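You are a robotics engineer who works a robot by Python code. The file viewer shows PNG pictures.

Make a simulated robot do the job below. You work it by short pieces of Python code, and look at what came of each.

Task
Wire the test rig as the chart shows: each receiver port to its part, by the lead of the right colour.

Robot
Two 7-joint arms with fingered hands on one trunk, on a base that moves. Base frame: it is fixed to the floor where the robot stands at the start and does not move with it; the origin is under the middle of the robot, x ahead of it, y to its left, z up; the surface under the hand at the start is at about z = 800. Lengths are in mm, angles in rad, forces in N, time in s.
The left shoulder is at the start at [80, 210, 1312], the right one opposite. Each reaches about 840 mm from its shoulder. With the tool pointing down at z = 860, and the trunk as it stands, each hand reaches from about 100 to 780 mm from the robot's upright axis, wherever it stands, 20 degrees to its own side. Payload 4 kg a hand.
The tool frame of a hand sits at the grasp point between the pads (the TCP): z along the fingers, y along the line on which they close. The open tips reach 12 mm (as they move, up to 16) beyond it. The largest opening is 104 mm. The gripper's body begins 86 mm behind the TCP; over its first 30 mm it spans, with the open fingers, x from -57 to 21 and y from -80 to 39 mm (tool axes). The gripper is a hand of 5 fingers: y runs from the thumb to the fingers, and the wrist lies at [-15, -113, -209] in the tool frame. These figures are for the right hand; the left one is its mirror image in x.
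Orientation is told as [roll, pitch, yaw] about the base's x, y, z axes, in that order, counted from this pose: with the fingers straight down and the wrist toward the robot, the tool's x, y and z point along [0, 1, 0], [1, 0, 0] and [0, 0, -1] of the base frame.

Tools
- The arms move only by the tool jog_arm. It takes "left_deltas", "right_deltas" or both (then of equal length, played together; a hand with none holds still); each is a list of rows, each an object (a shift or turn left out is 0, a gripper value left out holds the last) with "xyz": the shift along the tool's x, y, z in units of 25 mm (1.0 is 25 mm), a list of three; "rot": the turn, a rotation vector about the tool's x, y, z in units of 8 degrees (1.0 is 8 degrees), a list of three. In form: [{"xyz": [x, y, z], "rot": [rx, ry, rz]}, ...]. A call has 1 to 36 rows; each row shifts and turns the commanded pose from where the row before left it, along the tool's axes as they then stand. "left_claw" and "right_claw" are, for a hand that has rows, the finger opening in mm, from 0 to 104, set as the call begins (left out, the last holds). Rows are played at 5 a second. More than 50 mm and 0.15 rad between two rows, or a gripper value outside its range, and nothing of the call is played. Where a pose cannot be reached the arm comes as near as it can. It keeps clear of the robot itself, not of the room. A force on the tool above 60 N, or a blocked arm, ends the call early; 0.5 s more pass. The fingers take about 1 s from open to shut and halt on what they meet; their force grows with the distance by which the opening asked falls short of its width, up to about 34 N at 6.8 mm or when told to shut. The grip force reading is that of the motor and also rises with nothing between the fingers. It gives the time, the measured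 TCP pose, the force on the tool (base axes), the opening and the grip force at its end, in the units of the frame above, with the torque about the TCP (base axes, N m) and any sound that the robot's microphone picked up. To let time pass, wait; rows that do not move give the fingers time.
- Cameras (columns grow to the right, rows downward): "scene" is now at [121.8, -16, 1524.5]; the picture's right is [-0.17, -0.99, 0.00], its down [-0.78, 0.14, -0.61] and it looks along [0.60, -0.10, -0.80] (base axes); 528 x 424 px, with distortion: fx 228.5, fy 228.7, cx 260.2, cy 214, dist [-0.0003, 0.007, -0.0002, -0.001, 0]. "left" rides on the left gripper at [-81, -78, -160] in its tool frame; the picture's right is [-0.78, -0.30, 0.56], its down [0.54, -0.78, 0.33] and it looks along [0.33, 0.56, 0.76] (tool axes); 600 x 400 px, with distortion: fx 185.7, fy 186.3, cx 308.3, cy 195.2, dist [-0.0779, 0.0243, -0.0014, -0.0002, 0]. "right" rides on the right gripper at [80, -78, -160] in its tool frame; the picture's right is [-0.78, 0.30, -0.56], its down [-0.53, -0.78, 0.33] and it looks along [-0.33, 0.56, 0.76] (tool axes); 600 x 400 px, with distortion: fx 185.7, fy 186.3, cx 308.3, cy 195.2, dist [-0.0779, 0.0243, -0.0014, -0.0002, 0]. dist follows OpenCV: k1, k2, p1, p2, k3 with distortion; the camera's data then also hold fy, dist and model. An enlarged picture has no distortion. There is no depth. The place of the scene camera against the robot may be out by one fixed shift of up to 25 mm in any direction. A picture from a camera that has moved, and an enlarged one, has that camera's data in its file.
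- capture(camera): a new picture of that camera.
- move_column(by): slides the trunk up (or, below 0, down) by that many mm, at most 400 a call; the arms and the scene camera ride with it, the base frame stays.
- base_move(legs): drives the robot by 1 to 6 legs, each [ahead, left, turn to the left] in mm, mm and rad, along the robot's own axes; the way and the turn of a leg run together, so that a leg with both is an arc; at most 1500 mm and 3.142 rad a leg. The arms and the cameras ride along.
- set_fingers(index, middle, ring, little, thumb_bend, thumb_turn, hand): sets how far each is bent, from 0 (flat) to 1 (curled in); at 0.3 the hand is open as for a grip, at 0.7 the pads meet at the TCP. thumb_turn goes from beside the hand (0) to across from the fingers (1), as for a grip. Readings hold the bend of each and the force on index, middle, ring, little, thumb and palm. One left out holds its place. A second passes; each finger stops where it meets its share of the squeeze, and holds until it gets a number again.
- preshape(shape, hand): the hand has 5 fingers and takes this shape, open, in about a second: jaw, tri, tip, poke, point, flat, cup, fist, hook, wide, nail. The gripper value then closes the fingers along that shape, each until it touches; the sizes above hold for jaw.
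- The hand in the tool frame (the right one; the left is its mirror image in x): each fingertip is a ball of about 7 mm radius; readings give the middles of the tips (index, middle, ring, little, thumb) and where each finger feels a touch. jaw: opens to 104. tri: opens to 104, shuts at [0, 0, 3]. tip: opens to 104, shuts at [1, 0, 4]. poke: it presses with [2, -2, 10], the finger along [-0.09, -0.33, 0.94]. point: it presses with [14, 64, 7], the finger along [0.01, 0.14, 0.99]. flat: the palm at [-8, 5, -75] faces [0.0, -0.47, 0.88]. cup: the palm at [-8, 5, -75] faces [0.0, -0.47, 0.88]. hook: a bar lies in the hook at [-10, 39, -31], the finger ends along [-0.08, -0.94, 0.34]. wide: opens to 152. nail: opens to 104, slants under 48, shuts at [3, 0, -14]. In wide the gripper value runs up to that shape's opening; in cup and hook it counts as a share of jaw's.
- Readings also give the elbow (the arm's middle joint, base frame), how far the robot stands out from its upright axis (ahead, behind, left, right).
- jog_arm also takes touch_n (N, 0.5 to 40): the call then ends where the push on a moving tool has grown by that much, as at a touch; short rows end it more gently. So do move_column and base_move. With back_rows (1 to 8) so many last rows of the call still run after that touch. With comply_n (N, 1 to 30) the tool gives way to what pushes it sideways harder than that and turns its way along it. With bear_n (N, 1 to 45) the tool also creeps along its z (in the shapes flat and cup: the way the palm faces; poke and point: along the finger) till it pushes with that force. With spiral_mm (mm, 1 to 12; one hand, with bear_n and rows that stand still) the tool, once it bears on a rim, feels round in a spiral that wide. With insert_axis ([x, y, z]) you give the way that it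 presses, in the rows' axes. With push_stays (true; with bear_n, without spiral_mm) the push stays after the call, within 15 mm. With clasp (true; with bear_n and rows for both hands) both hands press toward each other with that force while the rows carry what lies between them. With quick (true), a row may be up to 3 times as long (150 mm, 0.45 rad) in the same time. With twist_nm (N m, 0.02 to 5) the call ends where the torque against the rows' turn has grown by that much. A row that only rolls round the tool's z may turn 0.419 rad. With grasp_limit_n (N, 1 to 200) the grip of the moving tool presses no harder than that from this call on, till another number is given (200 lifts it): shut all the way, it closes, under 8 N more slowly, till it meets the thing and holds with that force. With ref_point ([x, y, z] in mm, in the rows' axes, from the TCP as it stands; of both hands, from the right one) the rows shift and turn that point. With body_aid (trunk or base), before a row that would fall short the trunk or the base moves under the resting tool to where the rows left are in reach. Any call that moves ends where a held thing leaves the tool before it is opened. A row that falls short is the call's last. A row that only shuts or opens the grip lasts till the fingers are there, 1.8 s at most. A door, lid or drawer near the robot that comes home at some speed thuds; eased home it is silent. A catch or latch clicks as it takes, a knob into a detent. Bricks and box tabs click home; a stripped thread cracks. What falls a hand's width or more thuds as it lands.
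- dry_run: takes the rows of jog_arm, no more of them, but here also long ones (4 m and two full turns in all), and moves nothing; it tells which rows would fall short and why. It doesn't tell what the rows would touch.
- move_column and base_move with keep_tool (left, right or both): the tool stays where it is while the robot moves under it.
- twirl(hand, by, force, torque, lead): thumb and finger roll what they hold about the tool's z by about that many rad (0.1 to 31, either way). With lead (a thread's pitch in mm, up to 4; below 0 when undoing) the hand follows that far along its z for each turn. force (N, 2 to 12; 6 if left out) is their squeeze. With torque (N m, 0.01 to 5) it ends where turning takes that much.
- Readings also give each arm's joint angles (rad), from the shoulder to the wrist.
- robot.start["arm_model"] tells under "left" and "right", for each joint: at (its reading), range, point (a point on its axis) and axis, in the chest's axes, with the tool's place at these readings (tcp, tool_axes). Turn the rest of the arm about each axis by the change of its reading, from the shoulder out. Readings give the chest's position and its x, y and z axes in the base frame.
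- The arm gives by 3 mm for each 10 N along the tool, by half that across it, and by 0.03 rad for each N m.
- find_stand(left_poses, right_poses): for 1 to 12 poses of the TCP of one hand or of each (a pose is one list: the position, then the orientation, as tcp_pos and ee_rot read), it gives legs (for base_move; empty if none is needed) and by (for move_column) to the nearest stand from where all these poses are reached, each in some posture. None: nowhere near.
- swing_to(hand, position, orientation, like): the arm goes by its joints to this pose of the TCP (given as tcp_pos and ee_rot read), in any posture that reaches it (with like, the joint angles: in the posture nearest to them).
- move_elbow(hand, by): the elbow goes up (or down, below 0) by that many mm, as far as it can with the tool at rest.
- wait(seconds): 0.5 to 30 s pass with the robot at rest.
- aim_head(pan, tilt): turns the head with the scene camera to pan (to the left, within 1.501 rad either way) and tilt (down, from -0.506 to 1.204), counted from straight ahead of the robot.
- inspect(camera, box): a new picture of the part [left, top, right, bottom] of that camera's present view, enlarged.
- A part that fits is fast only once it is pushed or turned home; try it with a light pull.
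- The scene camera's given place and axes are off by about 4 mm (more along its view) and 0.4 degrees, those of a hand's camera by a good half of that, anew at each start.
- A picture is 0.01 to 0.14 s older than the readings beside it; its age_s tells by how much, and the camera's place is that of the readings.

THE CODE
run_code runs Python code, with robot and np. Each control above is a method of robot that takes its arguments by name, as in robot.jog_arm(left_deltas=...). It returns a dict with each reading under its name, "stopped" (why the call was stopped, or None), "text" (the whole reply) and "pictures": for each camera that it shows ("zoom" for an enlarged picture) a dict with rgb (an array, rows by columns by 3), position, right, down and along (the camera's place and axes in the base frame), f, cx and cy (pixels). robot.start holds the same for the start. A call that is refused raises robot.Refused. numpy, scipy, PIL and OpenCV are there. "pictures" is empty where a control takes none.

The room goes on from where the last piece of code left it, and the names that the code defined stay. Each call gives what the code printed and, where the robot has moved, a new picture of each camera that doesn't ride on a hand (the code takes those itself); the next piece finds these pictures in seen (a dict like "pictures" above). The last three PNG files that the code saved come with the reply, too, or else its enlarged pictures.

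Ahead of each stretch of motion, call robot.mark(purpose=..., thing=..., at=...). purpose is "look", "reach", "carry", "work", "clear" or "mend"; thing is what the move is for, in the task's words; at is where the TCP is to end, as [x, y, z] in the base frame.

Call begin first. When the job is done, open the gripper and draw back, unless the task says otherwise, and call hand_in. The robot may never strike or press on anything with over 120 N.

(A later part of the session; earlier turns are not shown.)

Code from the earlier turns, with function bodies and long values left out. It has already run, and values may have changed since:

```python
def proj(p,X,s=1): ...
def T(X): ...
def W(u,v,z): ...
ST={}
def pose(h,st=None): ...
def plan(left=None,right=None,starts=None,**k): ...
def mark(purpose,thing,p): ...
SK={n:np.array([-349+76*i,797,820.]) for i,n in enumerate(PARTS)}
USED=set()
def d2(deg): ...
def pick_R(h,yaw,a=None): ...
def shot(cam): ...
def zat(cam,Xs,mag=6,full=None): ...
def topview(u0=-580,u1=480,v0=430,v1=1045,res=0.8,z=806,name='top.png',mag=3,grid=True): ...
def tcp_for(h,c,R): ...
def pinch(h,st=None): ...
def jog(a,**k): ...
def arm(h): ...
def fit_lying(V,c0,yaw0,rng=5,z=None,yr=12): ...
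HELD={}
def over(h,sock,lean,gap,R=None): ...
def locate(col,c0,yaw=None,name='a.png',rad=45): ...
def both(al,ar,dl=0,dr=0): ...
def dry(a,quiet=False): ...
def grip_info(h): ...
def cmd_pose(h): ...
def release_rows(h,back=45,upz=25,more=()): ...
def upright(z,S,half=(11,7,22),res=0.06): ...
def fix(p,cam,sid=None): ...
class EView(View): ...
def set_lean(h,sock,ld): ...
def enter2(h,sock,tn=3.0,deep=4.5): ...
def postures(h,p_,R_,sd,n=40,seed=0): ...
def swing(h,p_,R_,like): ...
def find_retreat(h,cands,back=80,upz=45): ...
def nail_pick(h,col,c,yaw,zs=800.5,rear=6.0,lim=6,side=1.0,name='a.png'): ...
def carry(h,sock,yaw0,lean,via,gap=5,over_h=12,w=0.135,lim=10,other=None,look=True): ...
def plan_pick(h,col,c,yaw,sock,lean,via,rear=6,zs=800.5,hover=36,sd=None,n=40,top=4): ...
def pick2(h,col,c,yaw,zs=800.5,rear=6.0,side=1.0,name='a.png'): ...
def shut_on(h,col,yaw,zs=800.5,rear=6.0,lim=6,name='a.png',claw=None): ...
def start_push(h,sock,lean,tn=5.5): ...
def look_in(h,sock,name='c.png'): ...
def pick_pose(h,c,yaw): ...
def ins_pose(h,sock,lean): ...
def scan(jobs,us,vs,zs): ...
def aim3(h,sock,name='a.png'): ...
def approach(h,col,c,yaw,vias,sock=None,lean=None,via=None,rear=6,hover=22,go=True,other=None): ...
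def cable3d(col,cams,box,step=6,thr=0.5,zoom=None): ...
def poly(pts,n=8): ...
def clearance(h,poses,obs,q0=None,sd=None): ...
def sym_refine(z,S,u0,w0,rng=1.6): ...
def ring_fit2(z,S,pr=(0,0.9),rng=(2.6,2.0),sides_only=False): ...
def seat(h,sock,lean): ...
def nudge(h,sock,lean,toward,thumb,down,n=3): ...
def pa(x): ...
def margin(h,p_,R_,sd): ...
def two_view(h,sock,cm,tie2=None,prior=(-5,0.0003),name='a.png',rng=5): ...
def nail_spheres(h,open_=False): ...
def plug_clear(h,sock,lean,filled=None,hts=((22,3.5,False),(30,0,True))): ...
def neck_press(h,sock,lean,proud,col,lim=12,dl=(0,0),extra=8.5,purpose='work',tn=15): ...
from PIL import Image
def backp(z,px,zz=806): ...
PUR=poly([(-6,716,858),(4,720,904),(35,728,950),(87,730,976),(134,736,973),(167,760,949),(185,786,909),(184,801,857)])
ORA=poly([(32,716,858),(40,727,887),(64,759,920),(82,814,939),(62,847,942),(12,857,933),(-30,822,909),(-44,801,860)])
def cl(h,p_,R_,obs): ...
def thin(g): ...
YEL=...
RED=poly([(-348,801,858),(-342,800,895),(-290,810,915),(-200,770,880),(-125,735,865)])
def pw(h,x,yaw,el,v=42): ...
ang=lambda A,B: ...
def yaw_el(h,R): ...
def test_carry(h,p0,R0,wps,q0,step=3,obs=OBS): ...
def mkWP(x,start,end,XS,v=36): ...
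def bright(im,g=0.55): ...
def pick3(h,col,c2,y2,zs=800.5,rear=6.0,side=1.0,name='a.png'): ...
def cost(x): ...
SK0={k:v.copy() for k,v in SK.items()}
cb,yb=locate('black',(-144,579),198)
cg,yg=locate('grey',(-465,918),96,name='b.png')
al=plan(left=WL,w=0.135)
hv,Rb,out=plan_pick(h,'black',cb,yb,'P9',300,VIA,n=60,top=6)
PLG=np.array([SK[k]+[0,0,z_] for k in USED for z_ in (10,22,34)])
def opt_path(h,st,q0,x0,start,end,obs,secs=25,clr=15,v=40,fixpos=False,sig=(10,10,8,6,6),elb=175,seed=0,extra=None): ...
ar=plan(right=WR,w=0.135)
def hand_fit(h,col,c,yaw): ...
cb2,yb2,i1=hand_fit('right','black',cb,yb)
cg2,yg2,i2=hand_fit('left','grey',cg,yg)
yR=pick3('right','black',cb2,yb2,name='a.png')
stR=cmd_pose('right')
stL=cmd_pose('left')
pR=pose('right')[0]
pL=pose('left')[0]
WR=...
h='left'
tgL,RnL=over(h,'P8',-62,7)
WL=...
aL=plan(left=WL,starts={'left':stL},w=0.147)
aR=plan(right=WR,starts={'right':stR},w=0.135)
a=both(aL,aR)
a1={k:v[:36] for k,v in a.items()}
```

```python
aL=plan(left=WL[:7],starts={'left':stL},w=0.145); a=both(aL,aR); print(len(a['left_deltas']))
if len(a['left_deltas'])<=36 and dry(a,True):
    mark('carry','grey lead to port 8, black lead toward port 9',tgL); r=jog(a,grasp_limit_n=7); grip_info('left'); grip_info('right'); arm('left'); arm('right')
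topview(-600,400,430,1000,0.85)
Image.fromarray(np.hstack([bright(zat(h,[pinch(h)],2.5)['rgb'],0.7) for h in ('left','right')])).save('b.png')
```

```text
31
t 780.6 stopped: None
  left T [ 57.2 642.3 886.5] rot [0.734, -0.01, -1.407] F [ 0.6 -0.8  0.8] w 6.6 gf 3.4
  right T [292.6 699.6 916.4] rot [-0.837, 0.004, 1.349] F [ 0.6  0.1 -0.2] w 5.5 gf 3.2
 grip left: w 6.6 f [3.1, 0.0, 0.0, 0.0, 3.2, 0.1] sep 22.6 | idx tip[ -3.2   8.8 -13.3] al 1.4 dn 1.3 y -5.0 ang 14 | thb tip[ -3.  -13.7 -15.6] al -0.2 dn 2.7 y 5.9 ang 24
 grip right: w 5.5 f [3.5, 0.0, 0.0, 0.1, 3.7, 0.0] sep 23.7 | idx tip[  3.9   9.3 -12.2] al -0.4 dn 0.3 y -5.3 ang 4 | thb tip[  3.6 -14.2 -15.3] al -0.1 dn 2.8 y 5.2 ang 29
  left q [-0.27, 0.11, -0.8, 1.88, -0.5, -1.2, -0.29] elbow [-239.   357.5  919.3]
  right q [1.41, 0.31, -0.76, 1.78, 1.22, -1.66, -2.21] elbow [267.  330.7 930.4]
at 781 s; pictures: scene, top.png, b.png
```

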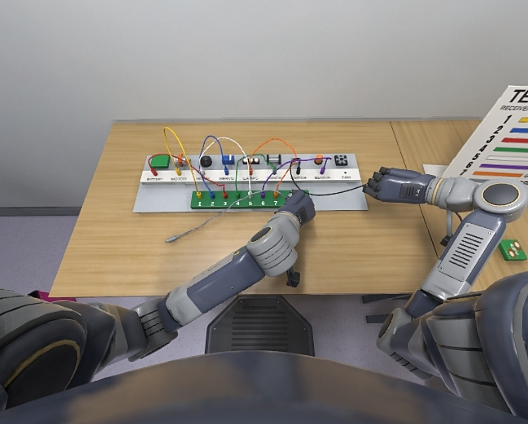

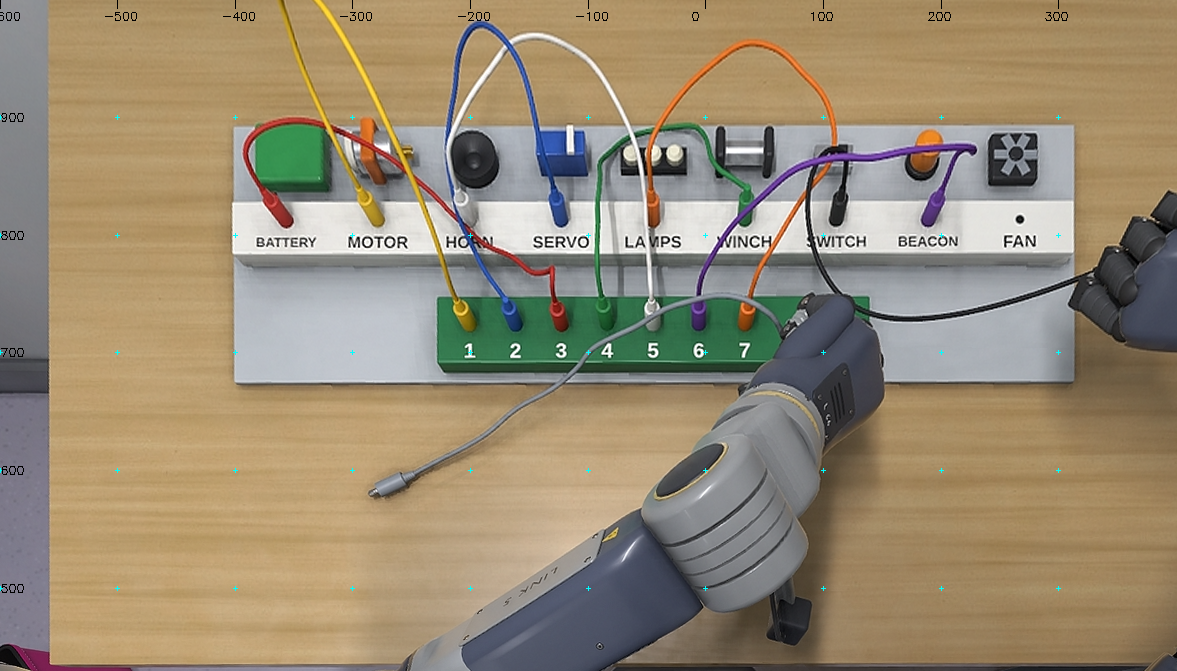

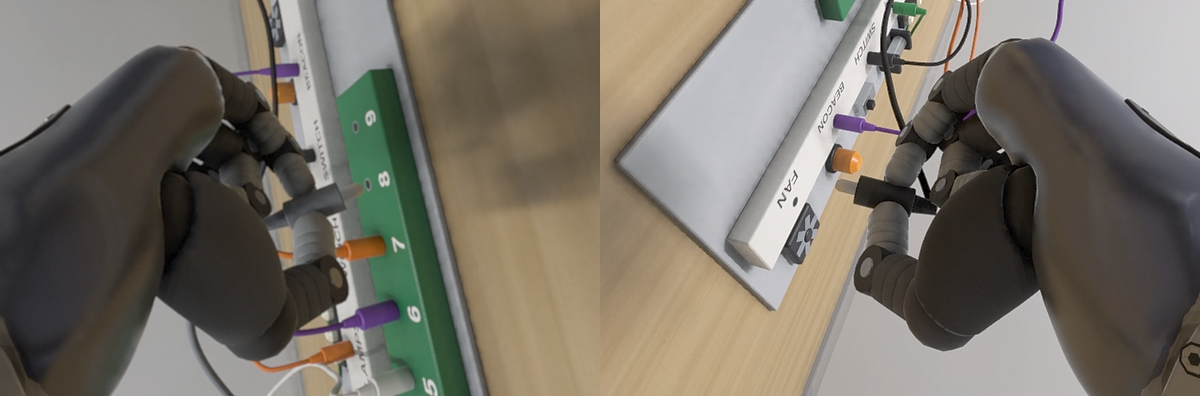

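```python
h='left'; st=cmd_pose(h); tgL,RnL=over(h,'P8',-62,6)
a=plan(left=[pw(h,(80,688,876),-62,-87,20),(tgL+[0,0,7],RnL,12),(tgL,RnL,7)],starts={h:st},w=0.12); print(len(a['left_deltas']))
if dry(a,True):
    mark('carry','grey lead to port 8',tgL); r=jog(a,grasp_limit_n=7); grip_info(h); grip_info('right'); print(pose(h)[0]-tgL); HELD[h]['leanh']=-62
    if not r['stopped'] and ST['left_finger forces'][0]>1: aim3(h,'P8'); Image.fromarray(bright(Image.open('a.png'),0.8)).save('a.png')
S=SK['P8']; z=zat('right',[S+[0,0,10]],6); print(T(z['position'])); Image.fromarray(bright(upright(z,S,(25,10,46),0.1),0.8)).save('b.png')
```

```text
9
t 783.0 stopped: None
  left T [ 65.7 725.8 852. ] rot [1.043, 0.003, -1.34] F [ 0.1 -0.2 -0.3] w 6.6 gf 3.1
 grip left: w 6.6 f [3.2, 0.1, 0.0, 0.0, 3.1, 0.0] sep 22.6 | idx tip[ -3.2   8.8 -13.3] al 0.2 dn 0.9 y -4.3 ang 12 | thb tip[ -3.  -13.7 -15.6] al 0.4 dn 3.0 y 5.5 ang 29
 grip right: w 5.5 f [3.5, 0.0, 0.0, 0.0, 3.7, 0.0] sep 23.7 | idx tip[  3.9   9.3 -12.2] al -1.0 dn 0.8 y -5.4 ang 9 | thb tip[  3.6 -14.2 -15.3] al -0.3 dn 2.7 y 6.1 ang 24
[-0.6  0.2 -0.4]
  tie [-1.8 -0.1  1.8] score 0.53
  fit along,side,lean [-1.8 -0.8  2.5] score 0.53 | rim lean -6.9 score 0.52 dz 0.5
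  tip - socket: side -0.4 depth -2.9 up 7.7; lever 26.9
[375.4 530.8 964.9]
at 783 s; pictures: scene, a.png, b.png
```

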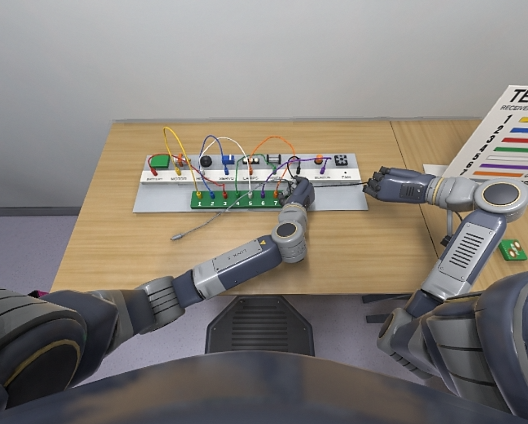

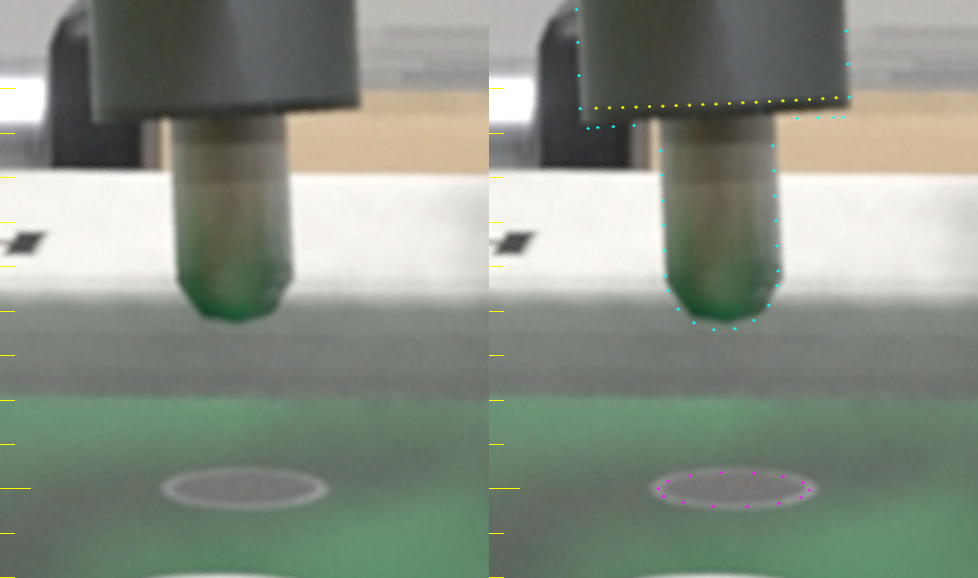

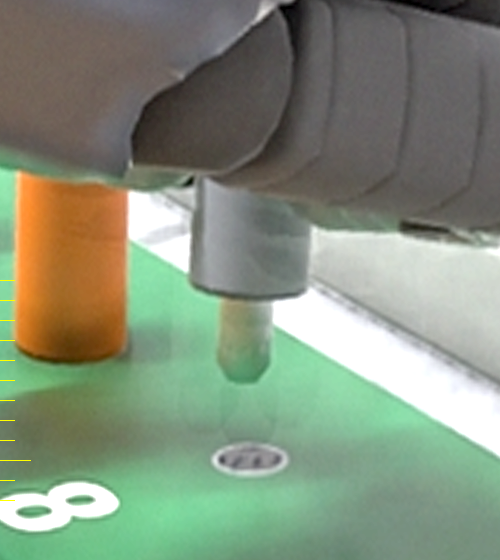

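```python
h='left'; e1,e2=HELD[h]['e']; SK['P8']=SK0['P8']-1.8*e2; set_lean(h,'P8',-5.5)
r=enter2(h,'P8',tn=3); HELD[h]['tie'][2]=1.0
pr=look_in(h,'P8'); Image.fromarray(bright(Image.open('c.png'),0.8)).save('c.png')
S=SK0['P8']; z=zat('right',[S+[0,0,10]],6); Image.fromarray(bright(upright(z,S,(25,10,46),0.1),0.8)).save('b.png'); print(pinch(h),SK['P8'])
```

```text
tip - socket: side -0.4 depth -0.5 up 7.6; lever 26.7
t 785.3 stopped: None
  left T [ 67.3 722.8 841.1] rot [1.061, 0.041, -1.341] F [0.9 0.4 3.4] w 6.6 gf 6.9
 grip left: w 6.6 f [5.2, 0.0, 0.0, 0.1, 3.9, 0.1] sep 22.4 | idx tip[ -3.9   8.5 -12.8] al 1.7 dn 2.1 y -3.5 ang 31 | thb tip[ -3.  -13.7 -15.6] al -0.4 dn 2.2 y 6.2 ang 19
  in by 3.3, moved [  1.6  -3.  -10.9] planned [  1.5  -1.8 -12. ]
  seen: proud 7.1 side 0.9 pin leans -2.0 score 0.55
[ 73.7 710.6 845.8] [ 70.1 713.4 822.4]
at 785 s; pictures: scene, c.png, b.png
```

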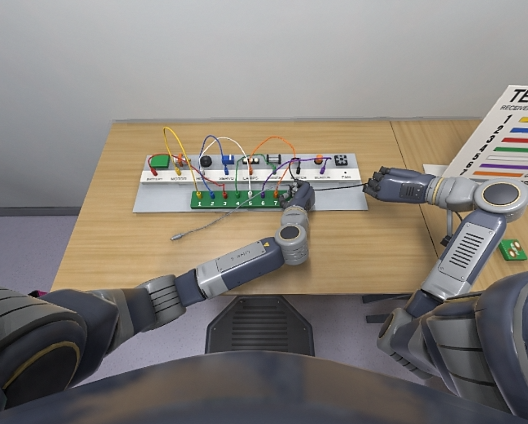

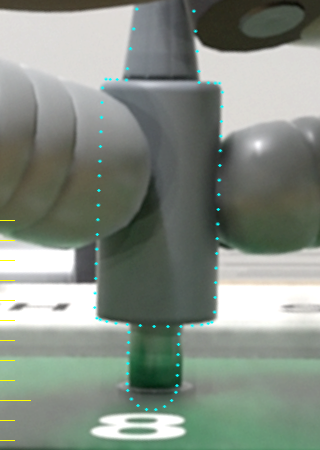

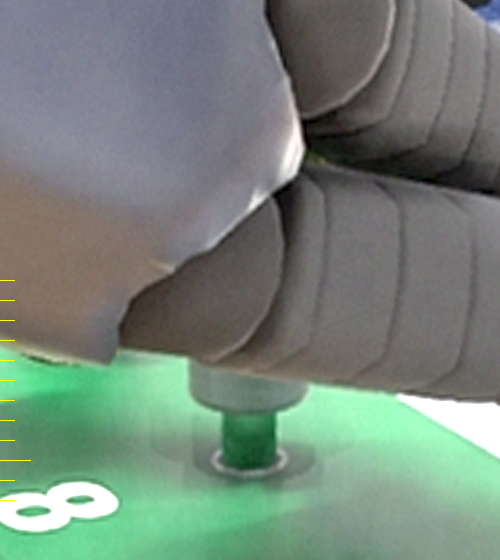

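```python
ok=seat('left','P8',-62); print(ok); grip_info('right')
for n in ('a.png','c.png'): Image.fromarray(bright(Image.open(n),0.8)).save(n)
```

```text
t 787.3 stopped: stopped in row 6 (left hand): the force on the tool changed by as much as was asked; the commanded pose now lies on the row's line, as far along as the tool got
  left T [ 67.6 723.5 836.6] rot [1.069, 0.002, -1.34] F [0.6 0.2 1.1] w 5.3 gf 9.7
 grip left: w 5.3 f [9.7, 0.0, 0.0, 0.1, 8.4, 0.0] sep 20.0 | idx tip[ -3.9   8.5 -12.8] al 1.1 dn 2.9 y -4.7 ang 32 | thb tip[ -2.5 -11.2 -15.8] al 0.8 dn 2.9 y 5.0 ang 30
  down 4.5
  seen: proud 4.8 side 1.2 pin leans -3.3 score 0.53
t 789.1 stopped: None
  left T [ 64.7 725.5 853.8] rot [1.041, 0.001, -1.338] F [-0.7  0.2  0.1] w 18.2 gf 0.0
  off [ 0.3  0.6 -1.1] [0.0, 0.0, 0.0, 0.1, 0.1, 0.1]
t 792.5 stopped: None
  left T [ 66.  727.1 847.4] rot [1.051, -0.031, -1.344] F [ 0.6  1.8 14.6] w 2.9 gf 11.6
  ! heard: snap
 grip left: w 2.9 f [18.0, 0.1, 0.0, 0.1, 11.2, 0.0] sep 18.1 | idx tip[ -4.9   6.9 -13. ] al 2.9 dn 1.0 y -2.9 ang 19 | thb tip[ -2.5 -10.9 -15.6] al 6.5 dn 3.4 y 3.8 ang 42
  down 6.399999999999977
True
 grip right: w 5.5 f [3.4, 0.1, 0.1, 0.0, 3.7, 0.0] sep 23.7 | idx tip[  3.9   9.3 -12.2] al -0.9 dn 0.7 y -6.0 ang 7 | thb tip[  3.6 -14.2 -15.3] al 0.2 dn 2.7 y 6.1 ang 24
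at 793 s; pictures: scene, a.png, c.png
```

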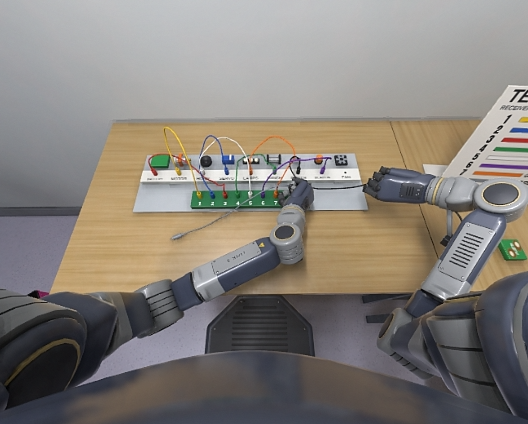

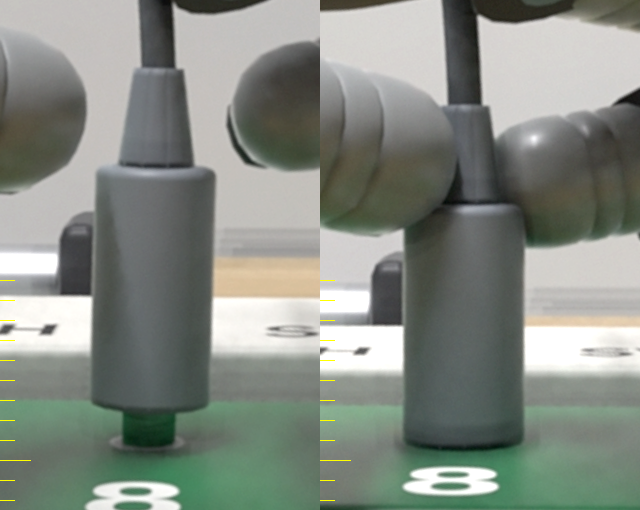

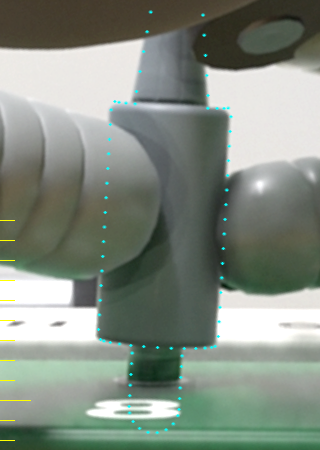

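```python
SK['P8']=SK0['P8'].copy(); h='left'
more=[pw(h,(60,600,935),-66,-70,30),pw(h,(-100,595,975),-60,-44),pw(h,(-300,610,980),-35,-40),pw(h,(-570,610,985),0,-45)]
aL,endL=release_rows(h,back=70,upz=22,more=more); print(len(aL['left_deltas']))
st=cmd_pose(h); test_carry(h,*st,[(pose(h)[0]+70*d2(-62)+[0,0,22],st[1],15)]+more,np.array(ST['left_joint angles']),step=4)
h='right'; stR=cmd_pose(h); tgR,RnR=over(h,'P9',300,6)
WR=[pw(h,(190,670,895),296,-88,28),(tgR+[0,0,12]+25*d2(310),RnR,18),(tgR,RnR,9)]
test_carry(h,*stR,WR,np.array(ST['right_joint angles']),step=3,obs=np.vstack([PUR,ORA,PLG]))
aR=plan(right=WR,starts={h:stR},w=0.12); a=both(aL,aR,0,13); print(len(a['left_deltas']),dry(a,True))
Image.new('RGB',(8,8)).save('s.png')
```

```text
28
rows 26
0 [67.0, 723.0, 844.0] [-0.28, 0.25, -0.88, 1.45, -0.88, -1.0, 0.03] e 0.0 m 1.01 E [-231.  399.  925.] W [ 45. 515. 957.] sh 422 (17, 5)
4 [91.0, 679.0, 863.0] [-0.42, 0.27, -0.9, 1.51, -0.88, -1.18, 0.06] e 0.0 m 0.83 E [-220.  404.  926.] W [ 69. 470. 977.] sh 410 (53, 1)
8 [56.0, 617.0, 920.0] [-0.36, 0.17, -0.81, 1.97, -0.5, -1.39, -0.26] e 0.0 m 0.60 E [-234.  376.  921.] W [   6.  453. 1085.] sh 298 (97, 12)
12 [-92.0, 602.0, 958.0] [0.05, 0.1, -0.43, 2.36, 0.23, -1.76, -0.62] e 0.0 m 0.20 E [-242.  347.  918.] W [-167.  505. 1163.] sh 190 (134, 2)
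16 [-253.0, 610.0, 965.0] [0.49, 0.16, -0.07, 2.35, 0.56, -1.98, -0.83] e 0.0 m 0.03 E [-247.  359.  919.] W [-309.  508. 1173.] sh 193 (109, 3)
20 [-414.0, 612.0, 969.0] [0.84, 0.34, 0.05, 2.13, 0.57, -1.99, -0.95] e 0.0 m 0.02 E [-294.  391.  929.] W [-427.  497. 1177.] sh 255 (181, 3)
24 [-566.0, 610.0, 972.0] [1.04, 0.54, 0.05, 1.81, 0.45, -1.81, -0.96] e 0.0 m 0.20 E [-352.  408.  952.] W [-529.  496. 1178.] sh 339 (270, 3)
25 [-576.0, 610.0, 972.0] [1.05, 0.56, 0.04, 1.78, 0.44, -1.79, -0.96] e 0.0 m 0.22 E [-357.  408.  954.] W [-537.  497. 1178.] sh 345 (279, 3)
rows 14
0 [286.0, 698.0, 915.0] [1.39, 0.31, -0.76, 1.76, 1.23, -1.67, -2.24] e 0.0 m 0.34 E [265. 332. 929.] W [ 408.  559. 1065.] sh 350 (109, 2)
3 [217.0, 687.0, 898.0] [1.36, 0.2, -0.79, 1.73, 1.28, -1.74, -2.49] e 0.0 m 0.26 E [235. 328. 922.] W [ 377.  570. 1030.] sh 356 (86, 12)
6 [158.0, 691.0, 880.0] [1.28, 0.15, -0.84, 1.68, 1.27, -1.71, -2.62] e 0.0 m 0.30 E [221. 327. 920.] W [ 338.  592. 1001.] sh 368 (63, 12)
9 [117.0, 707.0, 864.0] [1.18, 0.15, -0.89, 1.62, 1.27, -1.58, -2.66] e 0.0 m 0.34 E [221. 330. 920.] W [302. 613. 982.] sh 383 (53, 13)
12 [102.0, 723.0, 853.0] [1.11, 0.19, -0.92, 1.55, 1.3, -1.48, -2.66] e 0.0 m 0.34 E [234. 338. 922.] W [287. 629. 971.] sh 397 (44, 2)
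13 [101.0, 724.0, 852.0] [1.11, 0.2, -0.93, 1.55, 1.3, -1.47, -2.66] e 0.0 m 0.34 E [235. 338. 922.] W [286. 631. 970.] sh 398 (42, 2)
28 True
at 793 s; pictures: scene, s.png
```

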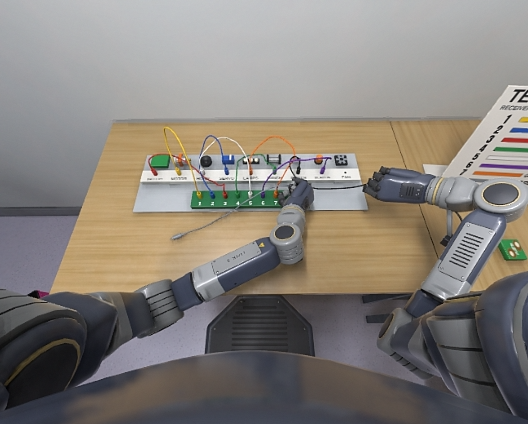

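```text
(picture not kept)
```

```python
h='left'; more=[pw(h,(60,605,930),-66,-70,30),pw(h,(-100,600,955),-60,-46),pw(h,(-300,615,955),-35,-42),pw(h,(-570,615,965),0,-45)]
aL,endL=release_rows(h,back=70,upz=22,more=more); a=both(aL,aR,0,13)
if dry(a,True):
    mark('carry','black lead to port 9 (left hand clears grey)',tgR); r=jog(a,left_claw=21,grasp_limit_n=7); grip_info('right'); arm('left'); arm('right'); print(pose('right')[0]-tgR); HELD['right']['leanh']=300
    if not r['stopped'] and ST['right_finger forces'][0]>1: aim3('right','P9'); Image.fromarray(bright(Image.open('a.png'),0.8)).save('a.png')
topview(-600,400,430,1000,0.85)
```

```text
t 799.3 stopped: None
  left T [-577.2  612.5  950.3] rot [0.268, 0.013, -0.259] F [-0.9 -0.   1.1] w 21.8 gf 0.1
  right T [101.3 724.7 853.4] rot [-1.045, 0.0, 1.832] F [ 0.8  0.4 -0.4] w 5.5 gf 3.2
 grip right: w 5.5 f [3.4, 0.0, 0.0, 0.1, 3.6, 0.1] sep 23.7 | idx tip[  3.9   9.3 -12.2] al -1.1 dn 1.1 y -5.4 ang 11 | thb tip[  3.6 -14.2 -15.3] al -0.1 dn 2.6 y 5.6 ang 25
  left q [0.91, 0.52, 0.23, 1.76, 0.35, -1.76, -1.06] elbow [-330.2  426.3  952.1]
  right q [1.12, 0.18, -0.93, 1.57, 1.29, -1.48, -2.66] elbow [230.5 336.1 919.4]
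[0.3 0.3 0.9]
  tie [ 0.3  0.4 -0. ] score 0.68
  fit along,side,lean [-0.4  1.6  3.2] score 0.65 | rim lean -11.2 score 0.53 dz -0.6
  tip - socket: side 3.1 depth -3.5 up 7.6; lever 28.7
at 799 s; pictures: scene, a.png, top.png
```

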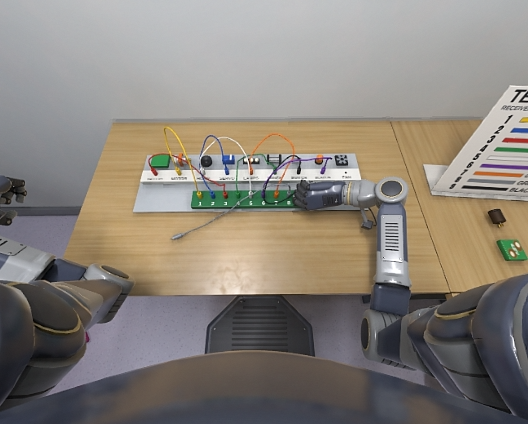

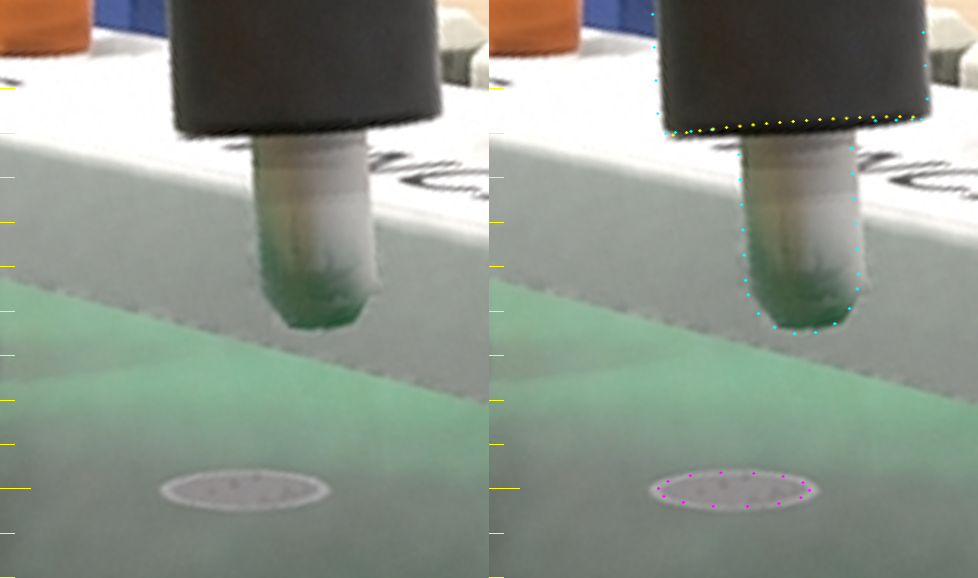

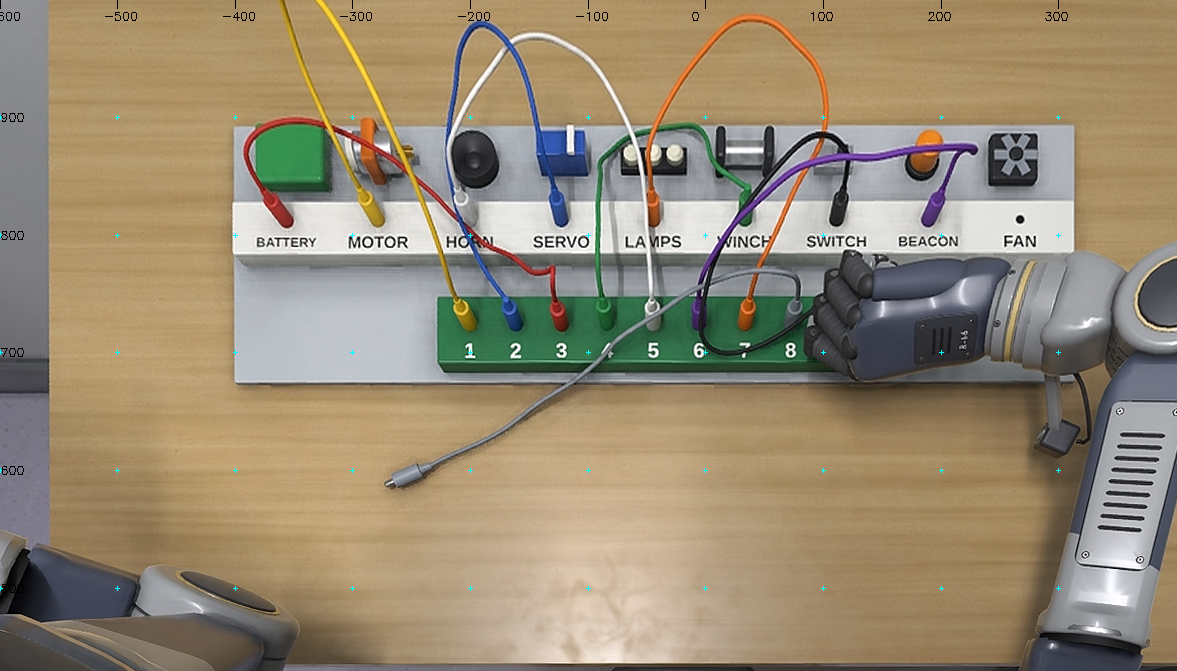

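```python
set_lean('right','P9',-4)
S=SK['P9']; ims=[]
for cm in ('left','scene'):
    f_=fix(shot(cm),cm); print(cm,T(f_['position']),proj(f_,W(*S)),(W(*S)-f_['position'])@f_['along'])
    try: z=zat(cm,[S+[0,0,10]],6); ims.append(bright(upright(z,S,(30,12,46),0.12),0.8))
    except Exception as e: print(e)
Image.fromarray(np.hstack(ims)).save('b.png'); print(pinch('right'),HELD['right']['e'])
```

```text
tip - socket: side 3.2 depth -2.0 up 7.5; lever 28.5
left [-461.3  536.3 1081.6] [[-15737407.   14503667.7]] -30.00824726455617
code97:6: RuntimeWarning: divide by zero encountered in scalar divide
  im=np.clip(im*np.clip(120/im.mean(),1,2.5),0,255).astype(np.uint8)
scene [ -18.   366.6 1424.7] [[300.9 196.3]] 694.2849343095954
[108.4 713.  858.3] (array([ 0.6,  0.8, -0. ]), array([-0.8,  0.6,  0. ]))
at 799 s; pictures: b.png
```

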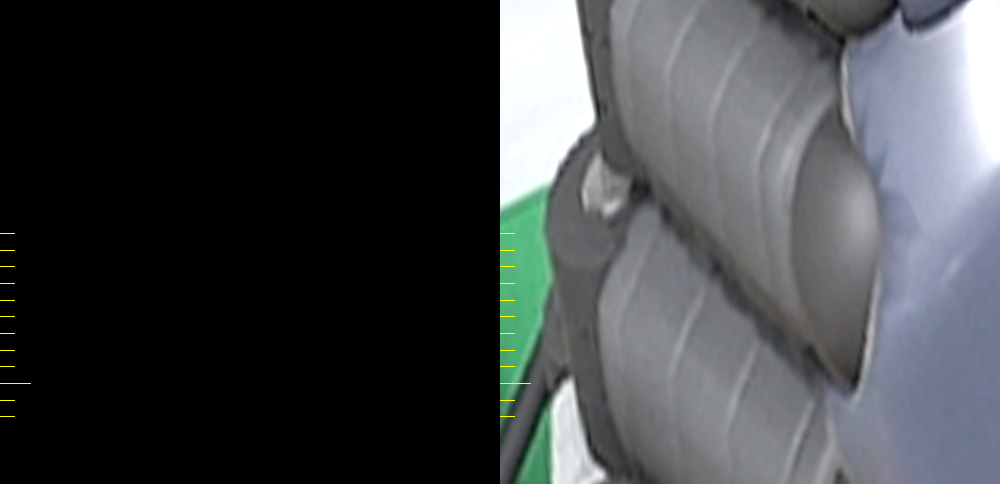

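```python
h='right'; set_lean(h,'P9',-3.3)
r=enter2(h,'P9',tn=3)
pr=look_in(h,'P9'); Image.fromarray(bright(Image.open('c.png'),0.8)).save('c.png'); print(pinch(h))
```

```text
tip - socket: side 3.2 depth -1.7 up 7.5; lever 28.6
t 801.4 stopped: None
  right T [ 99.6 723.2 842.5] rot [-1.025, -0.045, 1.837] F [ 0.5 -0.7  2.9] w 5.5 gf 4.9
 grip right: w 5.5 f [4.8, 0.0, 0.0, 0.0, 5.0, 0.0] sep 22.2 | idx tip[  3.9   9.3 -12.2] al -0.9 dn 2.4 y -5.7 ang 23 | thb tip[  1.2 -12.6 -14.7] al 1.8 dn 2.4 y 4.2 ang 30
  in by 3.4, moved [ -1.8  -1.5 -10.9] planned [ -1.2  -1.4 -12. ]
  seen: proud 7.9 side -0.6 pin leans 0.2 score 0.64
[106.8 711.7 847.7]
at 801 s; pictures: scene, c.png
```

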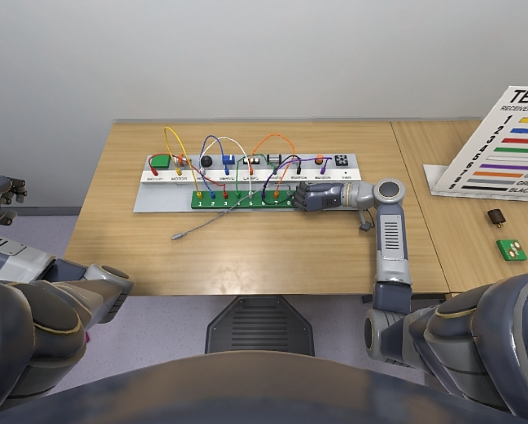

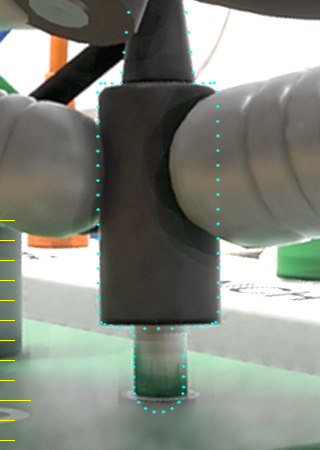

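```python
ok=seat('right','P9',300); print(ok)
for n in ('a.png','c.png'): Image.fromarray(bright(Image.open(n),0.8)).save(n)
```

```text
t 802.9 stopped: stopped in row 5 (right hand): the force on the tool changed by as much as was asked; the commanded pose now lies on the row's line, as far along as the tool got
  right T [ 99.5 721.8 837.6] rot [-1.023, -0.081, 1.835] F [1.5 0.1 2.2] w 4.1 gf 10.0
 grip right: w 4.1 f [10.0, 0.0, 0.0, 0.0, 10.9, 0.1] sep 21.7 | idx tip[  4.2   8.2 -12.6] al 0.5 dn 4.5 y -4.4 ang 46 | thb tip[  1.  -13.1 -15.2] al 4.3 dn 3.2 y 5.2 ang 32
  down 4.899999999999977
  seen: proud 3.9 side -0.5 pin leans 0.0 score 0.65
t 804.9 stopped: None
  right T [101.  728.5 853.6] rot [-1.051, -0.012, 1.84] F [1.  0.3 0.1] w 18.7 gf 0.1
  off [-1.2 -2.1 -1.7] [0.0, 0.0, 0.1, 0.0, 0.0, 0.1]
t 807.3 stopped: None
  right T [ 99.7 727.2 845.5] rot [-1.051, -0.034, 1.84] F [-2.6  0.1 14.1] w 4.8 gf 12.4
  ! heard: snap
 grip right: w 4.8 f [13.2, 0.0, 0.0, 0.0, 11.7, 0.0] sep 19.8 | idx tip[  6.2   7.7 -14.3] al -0.2 dn 0.1 y -3.7 ang 2 | thb tip[  1.4 -11.5 -15.8] al 3.3 dn -0.2 y 3.9 ang -2
  down 8.100000000000023
True
at 807 s; pictures: scene, a.png, c.png
```

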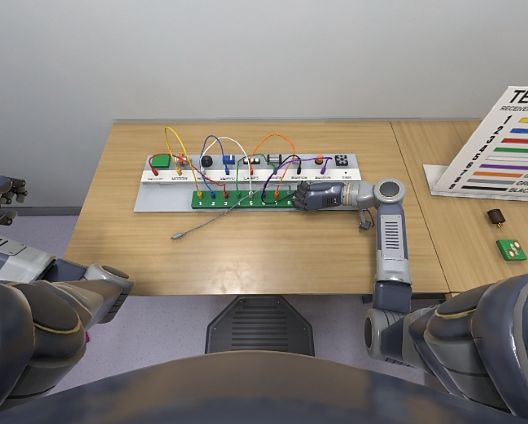

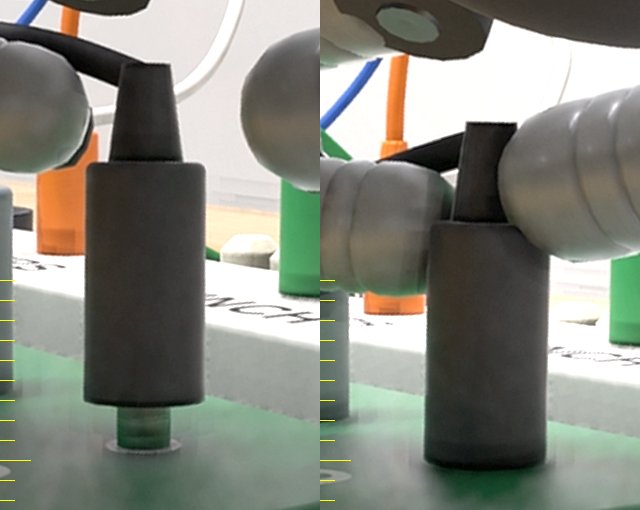

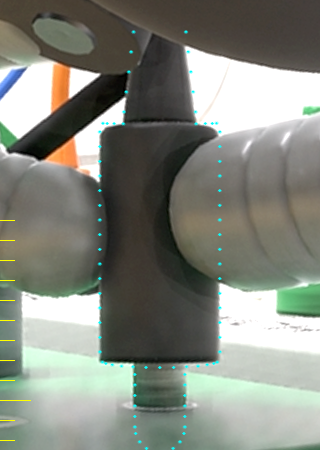

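```python
h='right'; cg,yg=locate('grey',(-251,596),203)
PLG=np.array([SK[k]+[0,0,z_] for k in USED for z_ in (10,22,34)])
BLK=poly([(108,715,858),(70,695,865),(20,670,870),(-5,690,900),(20,725,930),(70,775,940),(108,801,880)])
GRY=poly([(70,715,858),(60,712,905),(10,700,915),(-60,670,880),(-140,640,835),(-215,610,808)])
OB2=np.vstack([BLK,GRY,PUR,ORA,PLG])
Rg=pick_R(h,yg); pg=tcp_for(h,np.r_[cg[:2]-6*d2(yg)[:2],808.8],Rg); q0=np.array(ST['right_joint angles'])
for xs in ([(130,610,895,270,-50),(-20,580,895,245,-15),(-160,580,880,222,-3)],[(120,610,895,265,-55),(-20,580,895,240,-22),(-160,580,880,218,-5)]):
    more=[pw(h,x_[:3],x_[3],x_[4],38) for x_ in xs]+[(pg+[0,0,50],Rg,28),(pg+[0,0,24],Rg,14)]
    a,end_=release_rows(h,back=70,upz=16,more=more); print(len(a['right_deltas']))
    st=cmd_pose(h); test_carry(h,*st,[(pose(h)[0]+70*d2(300)+[0,0,16],st[1],15)]+more,q0,step=3,obs=OB2)
    if len(a['right_deltas'])<=36: print(dry(a,True))
```

```text
grey at [-254.2  597.3  806.8] yaw 203.4 score 0.50
32
rows 27
0 [102.0, 724.0, 842.0] [1.13, 0.21, -0.95, 1.49, 1.35, -1.47, -2.69] e 0.0 m 0.31 E [238. 338. 923.] W [292. 633. 955.] sh 411 (2, 8)
3 [122.0, 690.0, 854.0] [1.27, 0.09, -0.9, 1.61, 1.26, -1.66, -2.72] e 0.0 m 0.29 E [204. 321. 919.] W [311. 599. 967.] sh 385 (19, 0)
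6 [134.0, 657.0, 865.0] [1.27, -0.04, -0.77, 1.79, 1.11, -1.79, -2.55] e 0.0 m 0.22 E [166. 312. 919.] W [309. 565. 998.] sh 341 (51, 0)
9 [131.0, 632.0, 876.0] [1.12, -0.06, -0.75, 2.01, 0.86, -1.8, -2.0] e 0.0 m 0.21 E [164. 307. 920.] W [ 268.  554. 1056.] sh 284 (69, 0)
12 [94.0, 608.0, 882.0] [0.95, 0.04, -0.87, 2.07, 0.72, -1.8, -1.34] e 0.0 m 0.21 E [195. 320. 919.] W [ 209.  568. 1087.] sh 268 (70, 2)
15 [6.0, 586.0, 881.0] [0.72, 0.18, -1.02, 1.98, 0.75, -1.66, -0.62] e 0.0 m 0.34 E [227. 353. 922.] W [ 133.  588. 1083.] sh 291 (46, 14)
18 [-99.0, 578.0, 873.0] [0.43, 0.24, -1.08, 1.87, 0.66, -1.36, -0.03] e 0.0 m 0.65 E [229. 381. 925.] W [  48.  580. 1060.] sh 322 (36, 12)
21 [-197.0, 585.0, 858.0] [0.06, 0.35, -1.06, 1.69, 0.4, -1.07, 0.61] e 0.0 m 0.87 E [210. 424. 934.] W [ -40.  556. 1035.] sh 365 (35, 12)
24 [-253.0, 598.0, 833.0] [-0.22, 0.43, -1.0, 1.49, 0.16, -0.94, 1.05] e 0.0 m 1.06 E [179. 448. 942.] W [-100.  541. 1007.] sh 411 (24, 12)
26 [-253.0, 598.0, 819.0] [-0.22, 0.41, -1.0, 1.46, 0.15, -0.9, 1.04] e 0.0 m 1.11 E [179. 444. 940.] W [-100.  541.  993.] sh 418 (11, 12)
True
32
rows 27
0 [102.0, 724.0, 842.0] [1.13, 0.21, -0.95, 1.49, 1.35, -1.47, -2.69] e 0.0 m 0.31 E [238. 338. 923.] W [291. 633. 955.] sh 411 (2, 8)
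3 [121.0, 690.0, 853.0] [1.27, 0.09, -0.9, 1.61, 1.26, -1.65, -2.72] e 0.0 m 0.29 E [205. 322. 919.] W [310. 599. 967.] sh 385 (18, 0)
6 [132.0, 658.0, 865.0] [1.27, -0.06, -0.75, 1.8, 1.1, -1.78, -2.58] e 0.0 m 0.22 E [159. 310. 920.] W [307. 560. 995.] sh 339 (49, 0)
9 [125.0, 633.0, 876.0] [1.1, -0.17, -0.7, 2.06, 0.81, -1.73, -2.08] e 0.0 m 0.27 E [133. 292. 926.] W [ 258.  536. 1049.] sh 272 (64, 0)
12 [88.0, 610.0, 883.0] [0.93, -0.13, -0.84, 2.16, 0.56, -1.7, -1.42] e 0.0 m 0.30 E [153. 290. 923.] W [ 195.  540. 1084.] sh 245 (65, 2)
15 [3.0, 587.0, 881.0] [0.76, 0.04, -1.08, 2.08, 0.52, -1.61, -0.63] e 0.0 m 0.39 E [201. 323. 919.] W [ 119.  558. 1087.] sh 266 (53, 12)
18 [-101.0, 579.0, 872.0] [0.46, 0.21, -1.17, 1.92, 0.49, -1.33, 0.08] e 0.0 m 0.65 E [227. 373. 924.] W [  37.  558. 1065.] sh 308 (41, 12)
21 [-198.0, 586.0, 858.0] [0.06, 0.36, -1.1, 1.7, 0.33, -1.07, 0.7] e 0.0 m 0.86 E [210. 427. 935.] W [ -46.  547. 1037.] sh 362 (37, 12)
24 [-253.0, 598.0, 833.0] [-0.2, 0.44, -1.03, 1.49, 0.16, -0.94, 1.06] e 0.0 m 1.07 E [180. 452. 943.] W [-100.  541. 1006.] sh 411 (24, 12)
26 [-253.0, 598.0, 819.0] [-0.2, 0.42, -1.03, 1.46, 0.15, -0.9, 1.06] e 0.0 m 1.11 E [181. 447. 941.] W [-100.  541.  993.] sh 418 (11, 12)
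True
at 807 s; pictures: scene, a.png
```

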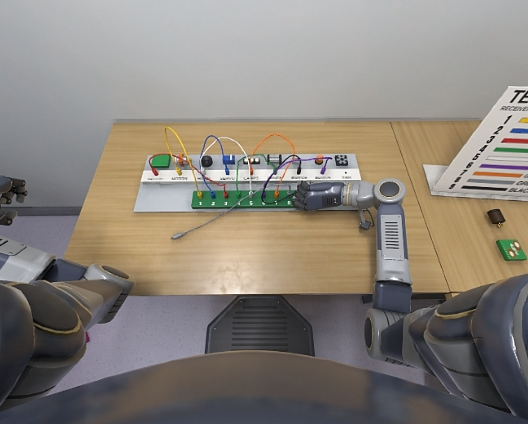

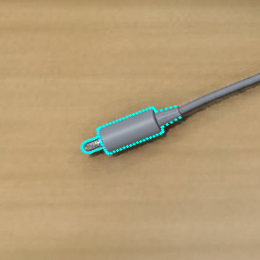

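```python
h='right'; a,end_=release_rows(h,back=70,upz=16)
mark('clear','black lead',end_[0]); r=jog(a,right_claw=21); print(r['right_finger forces'])
z=robot.inspect(camera='scene',box=[220,140,370,260])['pictures']['zoom']; Image.fromarray(z['rgb']).save('b.png')
Image.fromarray(bright(zat(h,[SK['P9']+[0,0,30]],2.2)['rgb'],0.8)).save('c.png')
```

```text
t 809.7 stopped: None
  right T [136.2 668.  861.4] rot [-1.047, -0.033, 1.838] F [0.1 0.4 0.6] w 21.3 gf 0.2
[0.1, 0.0, 0.0, 0.1, 0.0, 0.0]
at 810 s; pictures: scene, b.png, c.png
```

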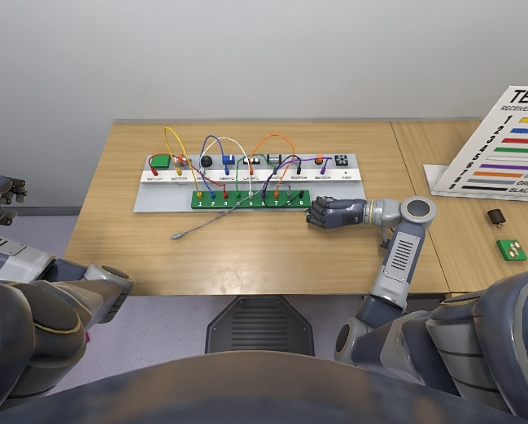

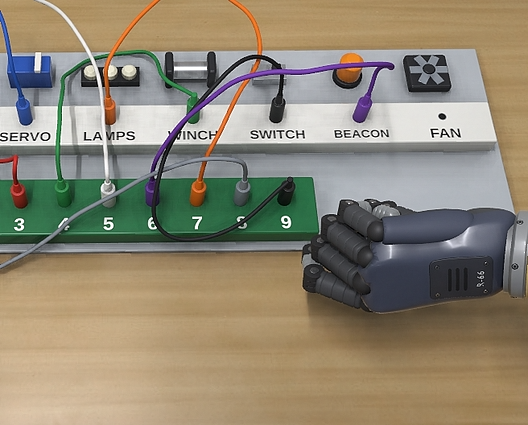

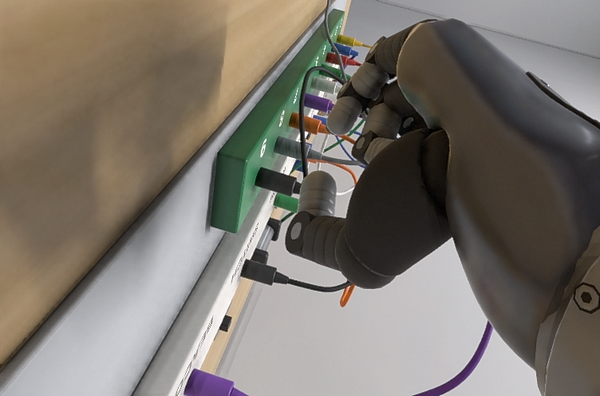

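```python
z=zat('scene',[np.array([10,715,870.])],6); Image.fromarray(bright(z['rgb'],0.8)).resize((1056,848),Image.BICUBIC).save('b.png')
z=zat('right',[np.array([10,705,880.])],5); Image.fromarray(bright(upright(z,np.array([20,705,830.]),(90,30,140),0.3),0.8)).save('c.png')
```

```text
at 810 s; pictures: b.png, c.png
```

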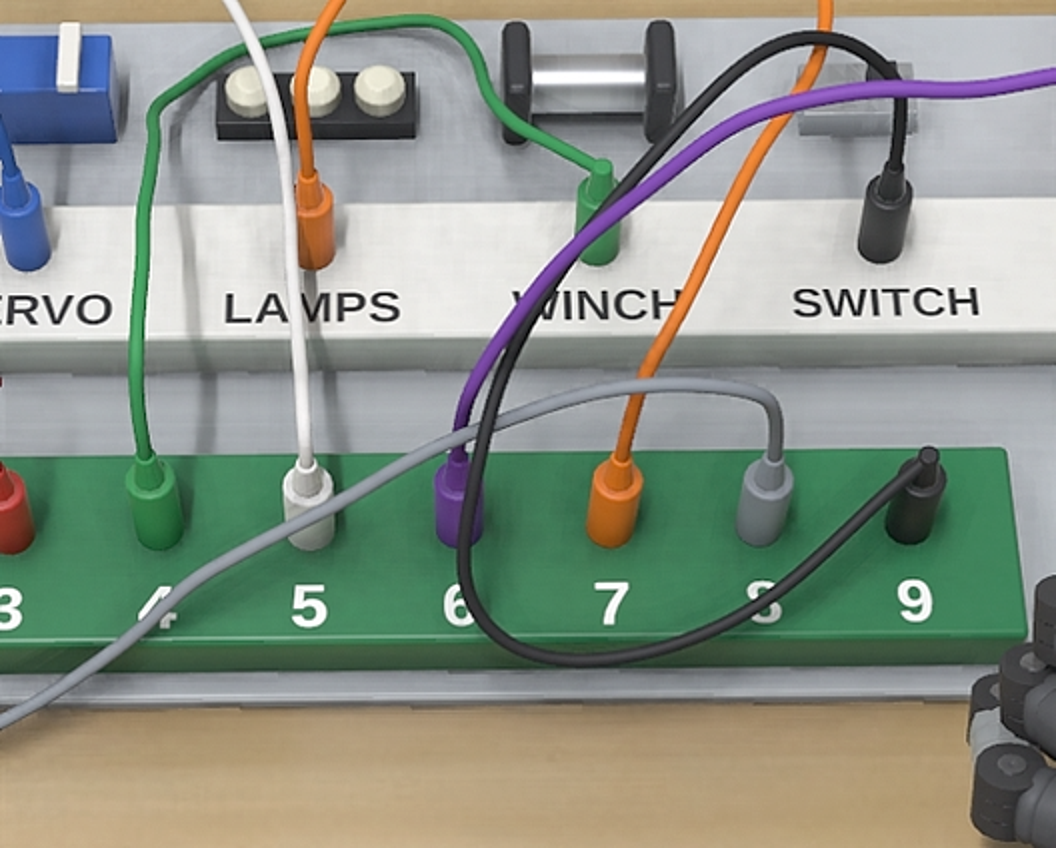

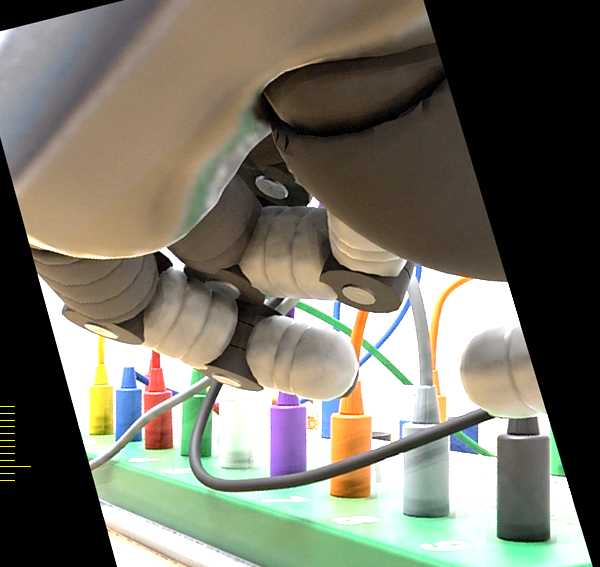

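```python
h='right'
WR=[pw(h,x_[:3],x_[3],x_[4],38) for x_ in [(125,605,895,268,-52),(-20,578,895,243,-18),(-160,580,880,220,-4)]]+[(pg+[0,0,50],Rg,28),(pg+[0,0,24],Rg,14)]
a=plan(right=WR,w=0.135); print(len(a['right_deltas']))
if dry(a,True):
    mark('reach','grey lead',WR[-1][0]); r=jog(a,right_claw=21); arm(h); print(pose(h)[0]-WR[-1][0])
cg2,yg2,i2=hand_fit(h,'grey',cg,yg); Image.fromarray(i2).save('c.png')
```

```text
23
t 814.6 stopped: None
  right T [-253.3  597.9  819.5] rot [0.522, 0.001, 0.149] F [ 0.6  0.7 -0.1] w 21.5 gf 0.0
  right q [-0.2, 0.44, -1.06, 1.46, 0.14, -0.9, 1.09] elbow [182.4 450.8 944.8]
[-0.  -0.1  0.4]
  grey [-256.6  595.6  806.7] 203.4 score 0.48
at 815 s; pictures: scene, c.png
```

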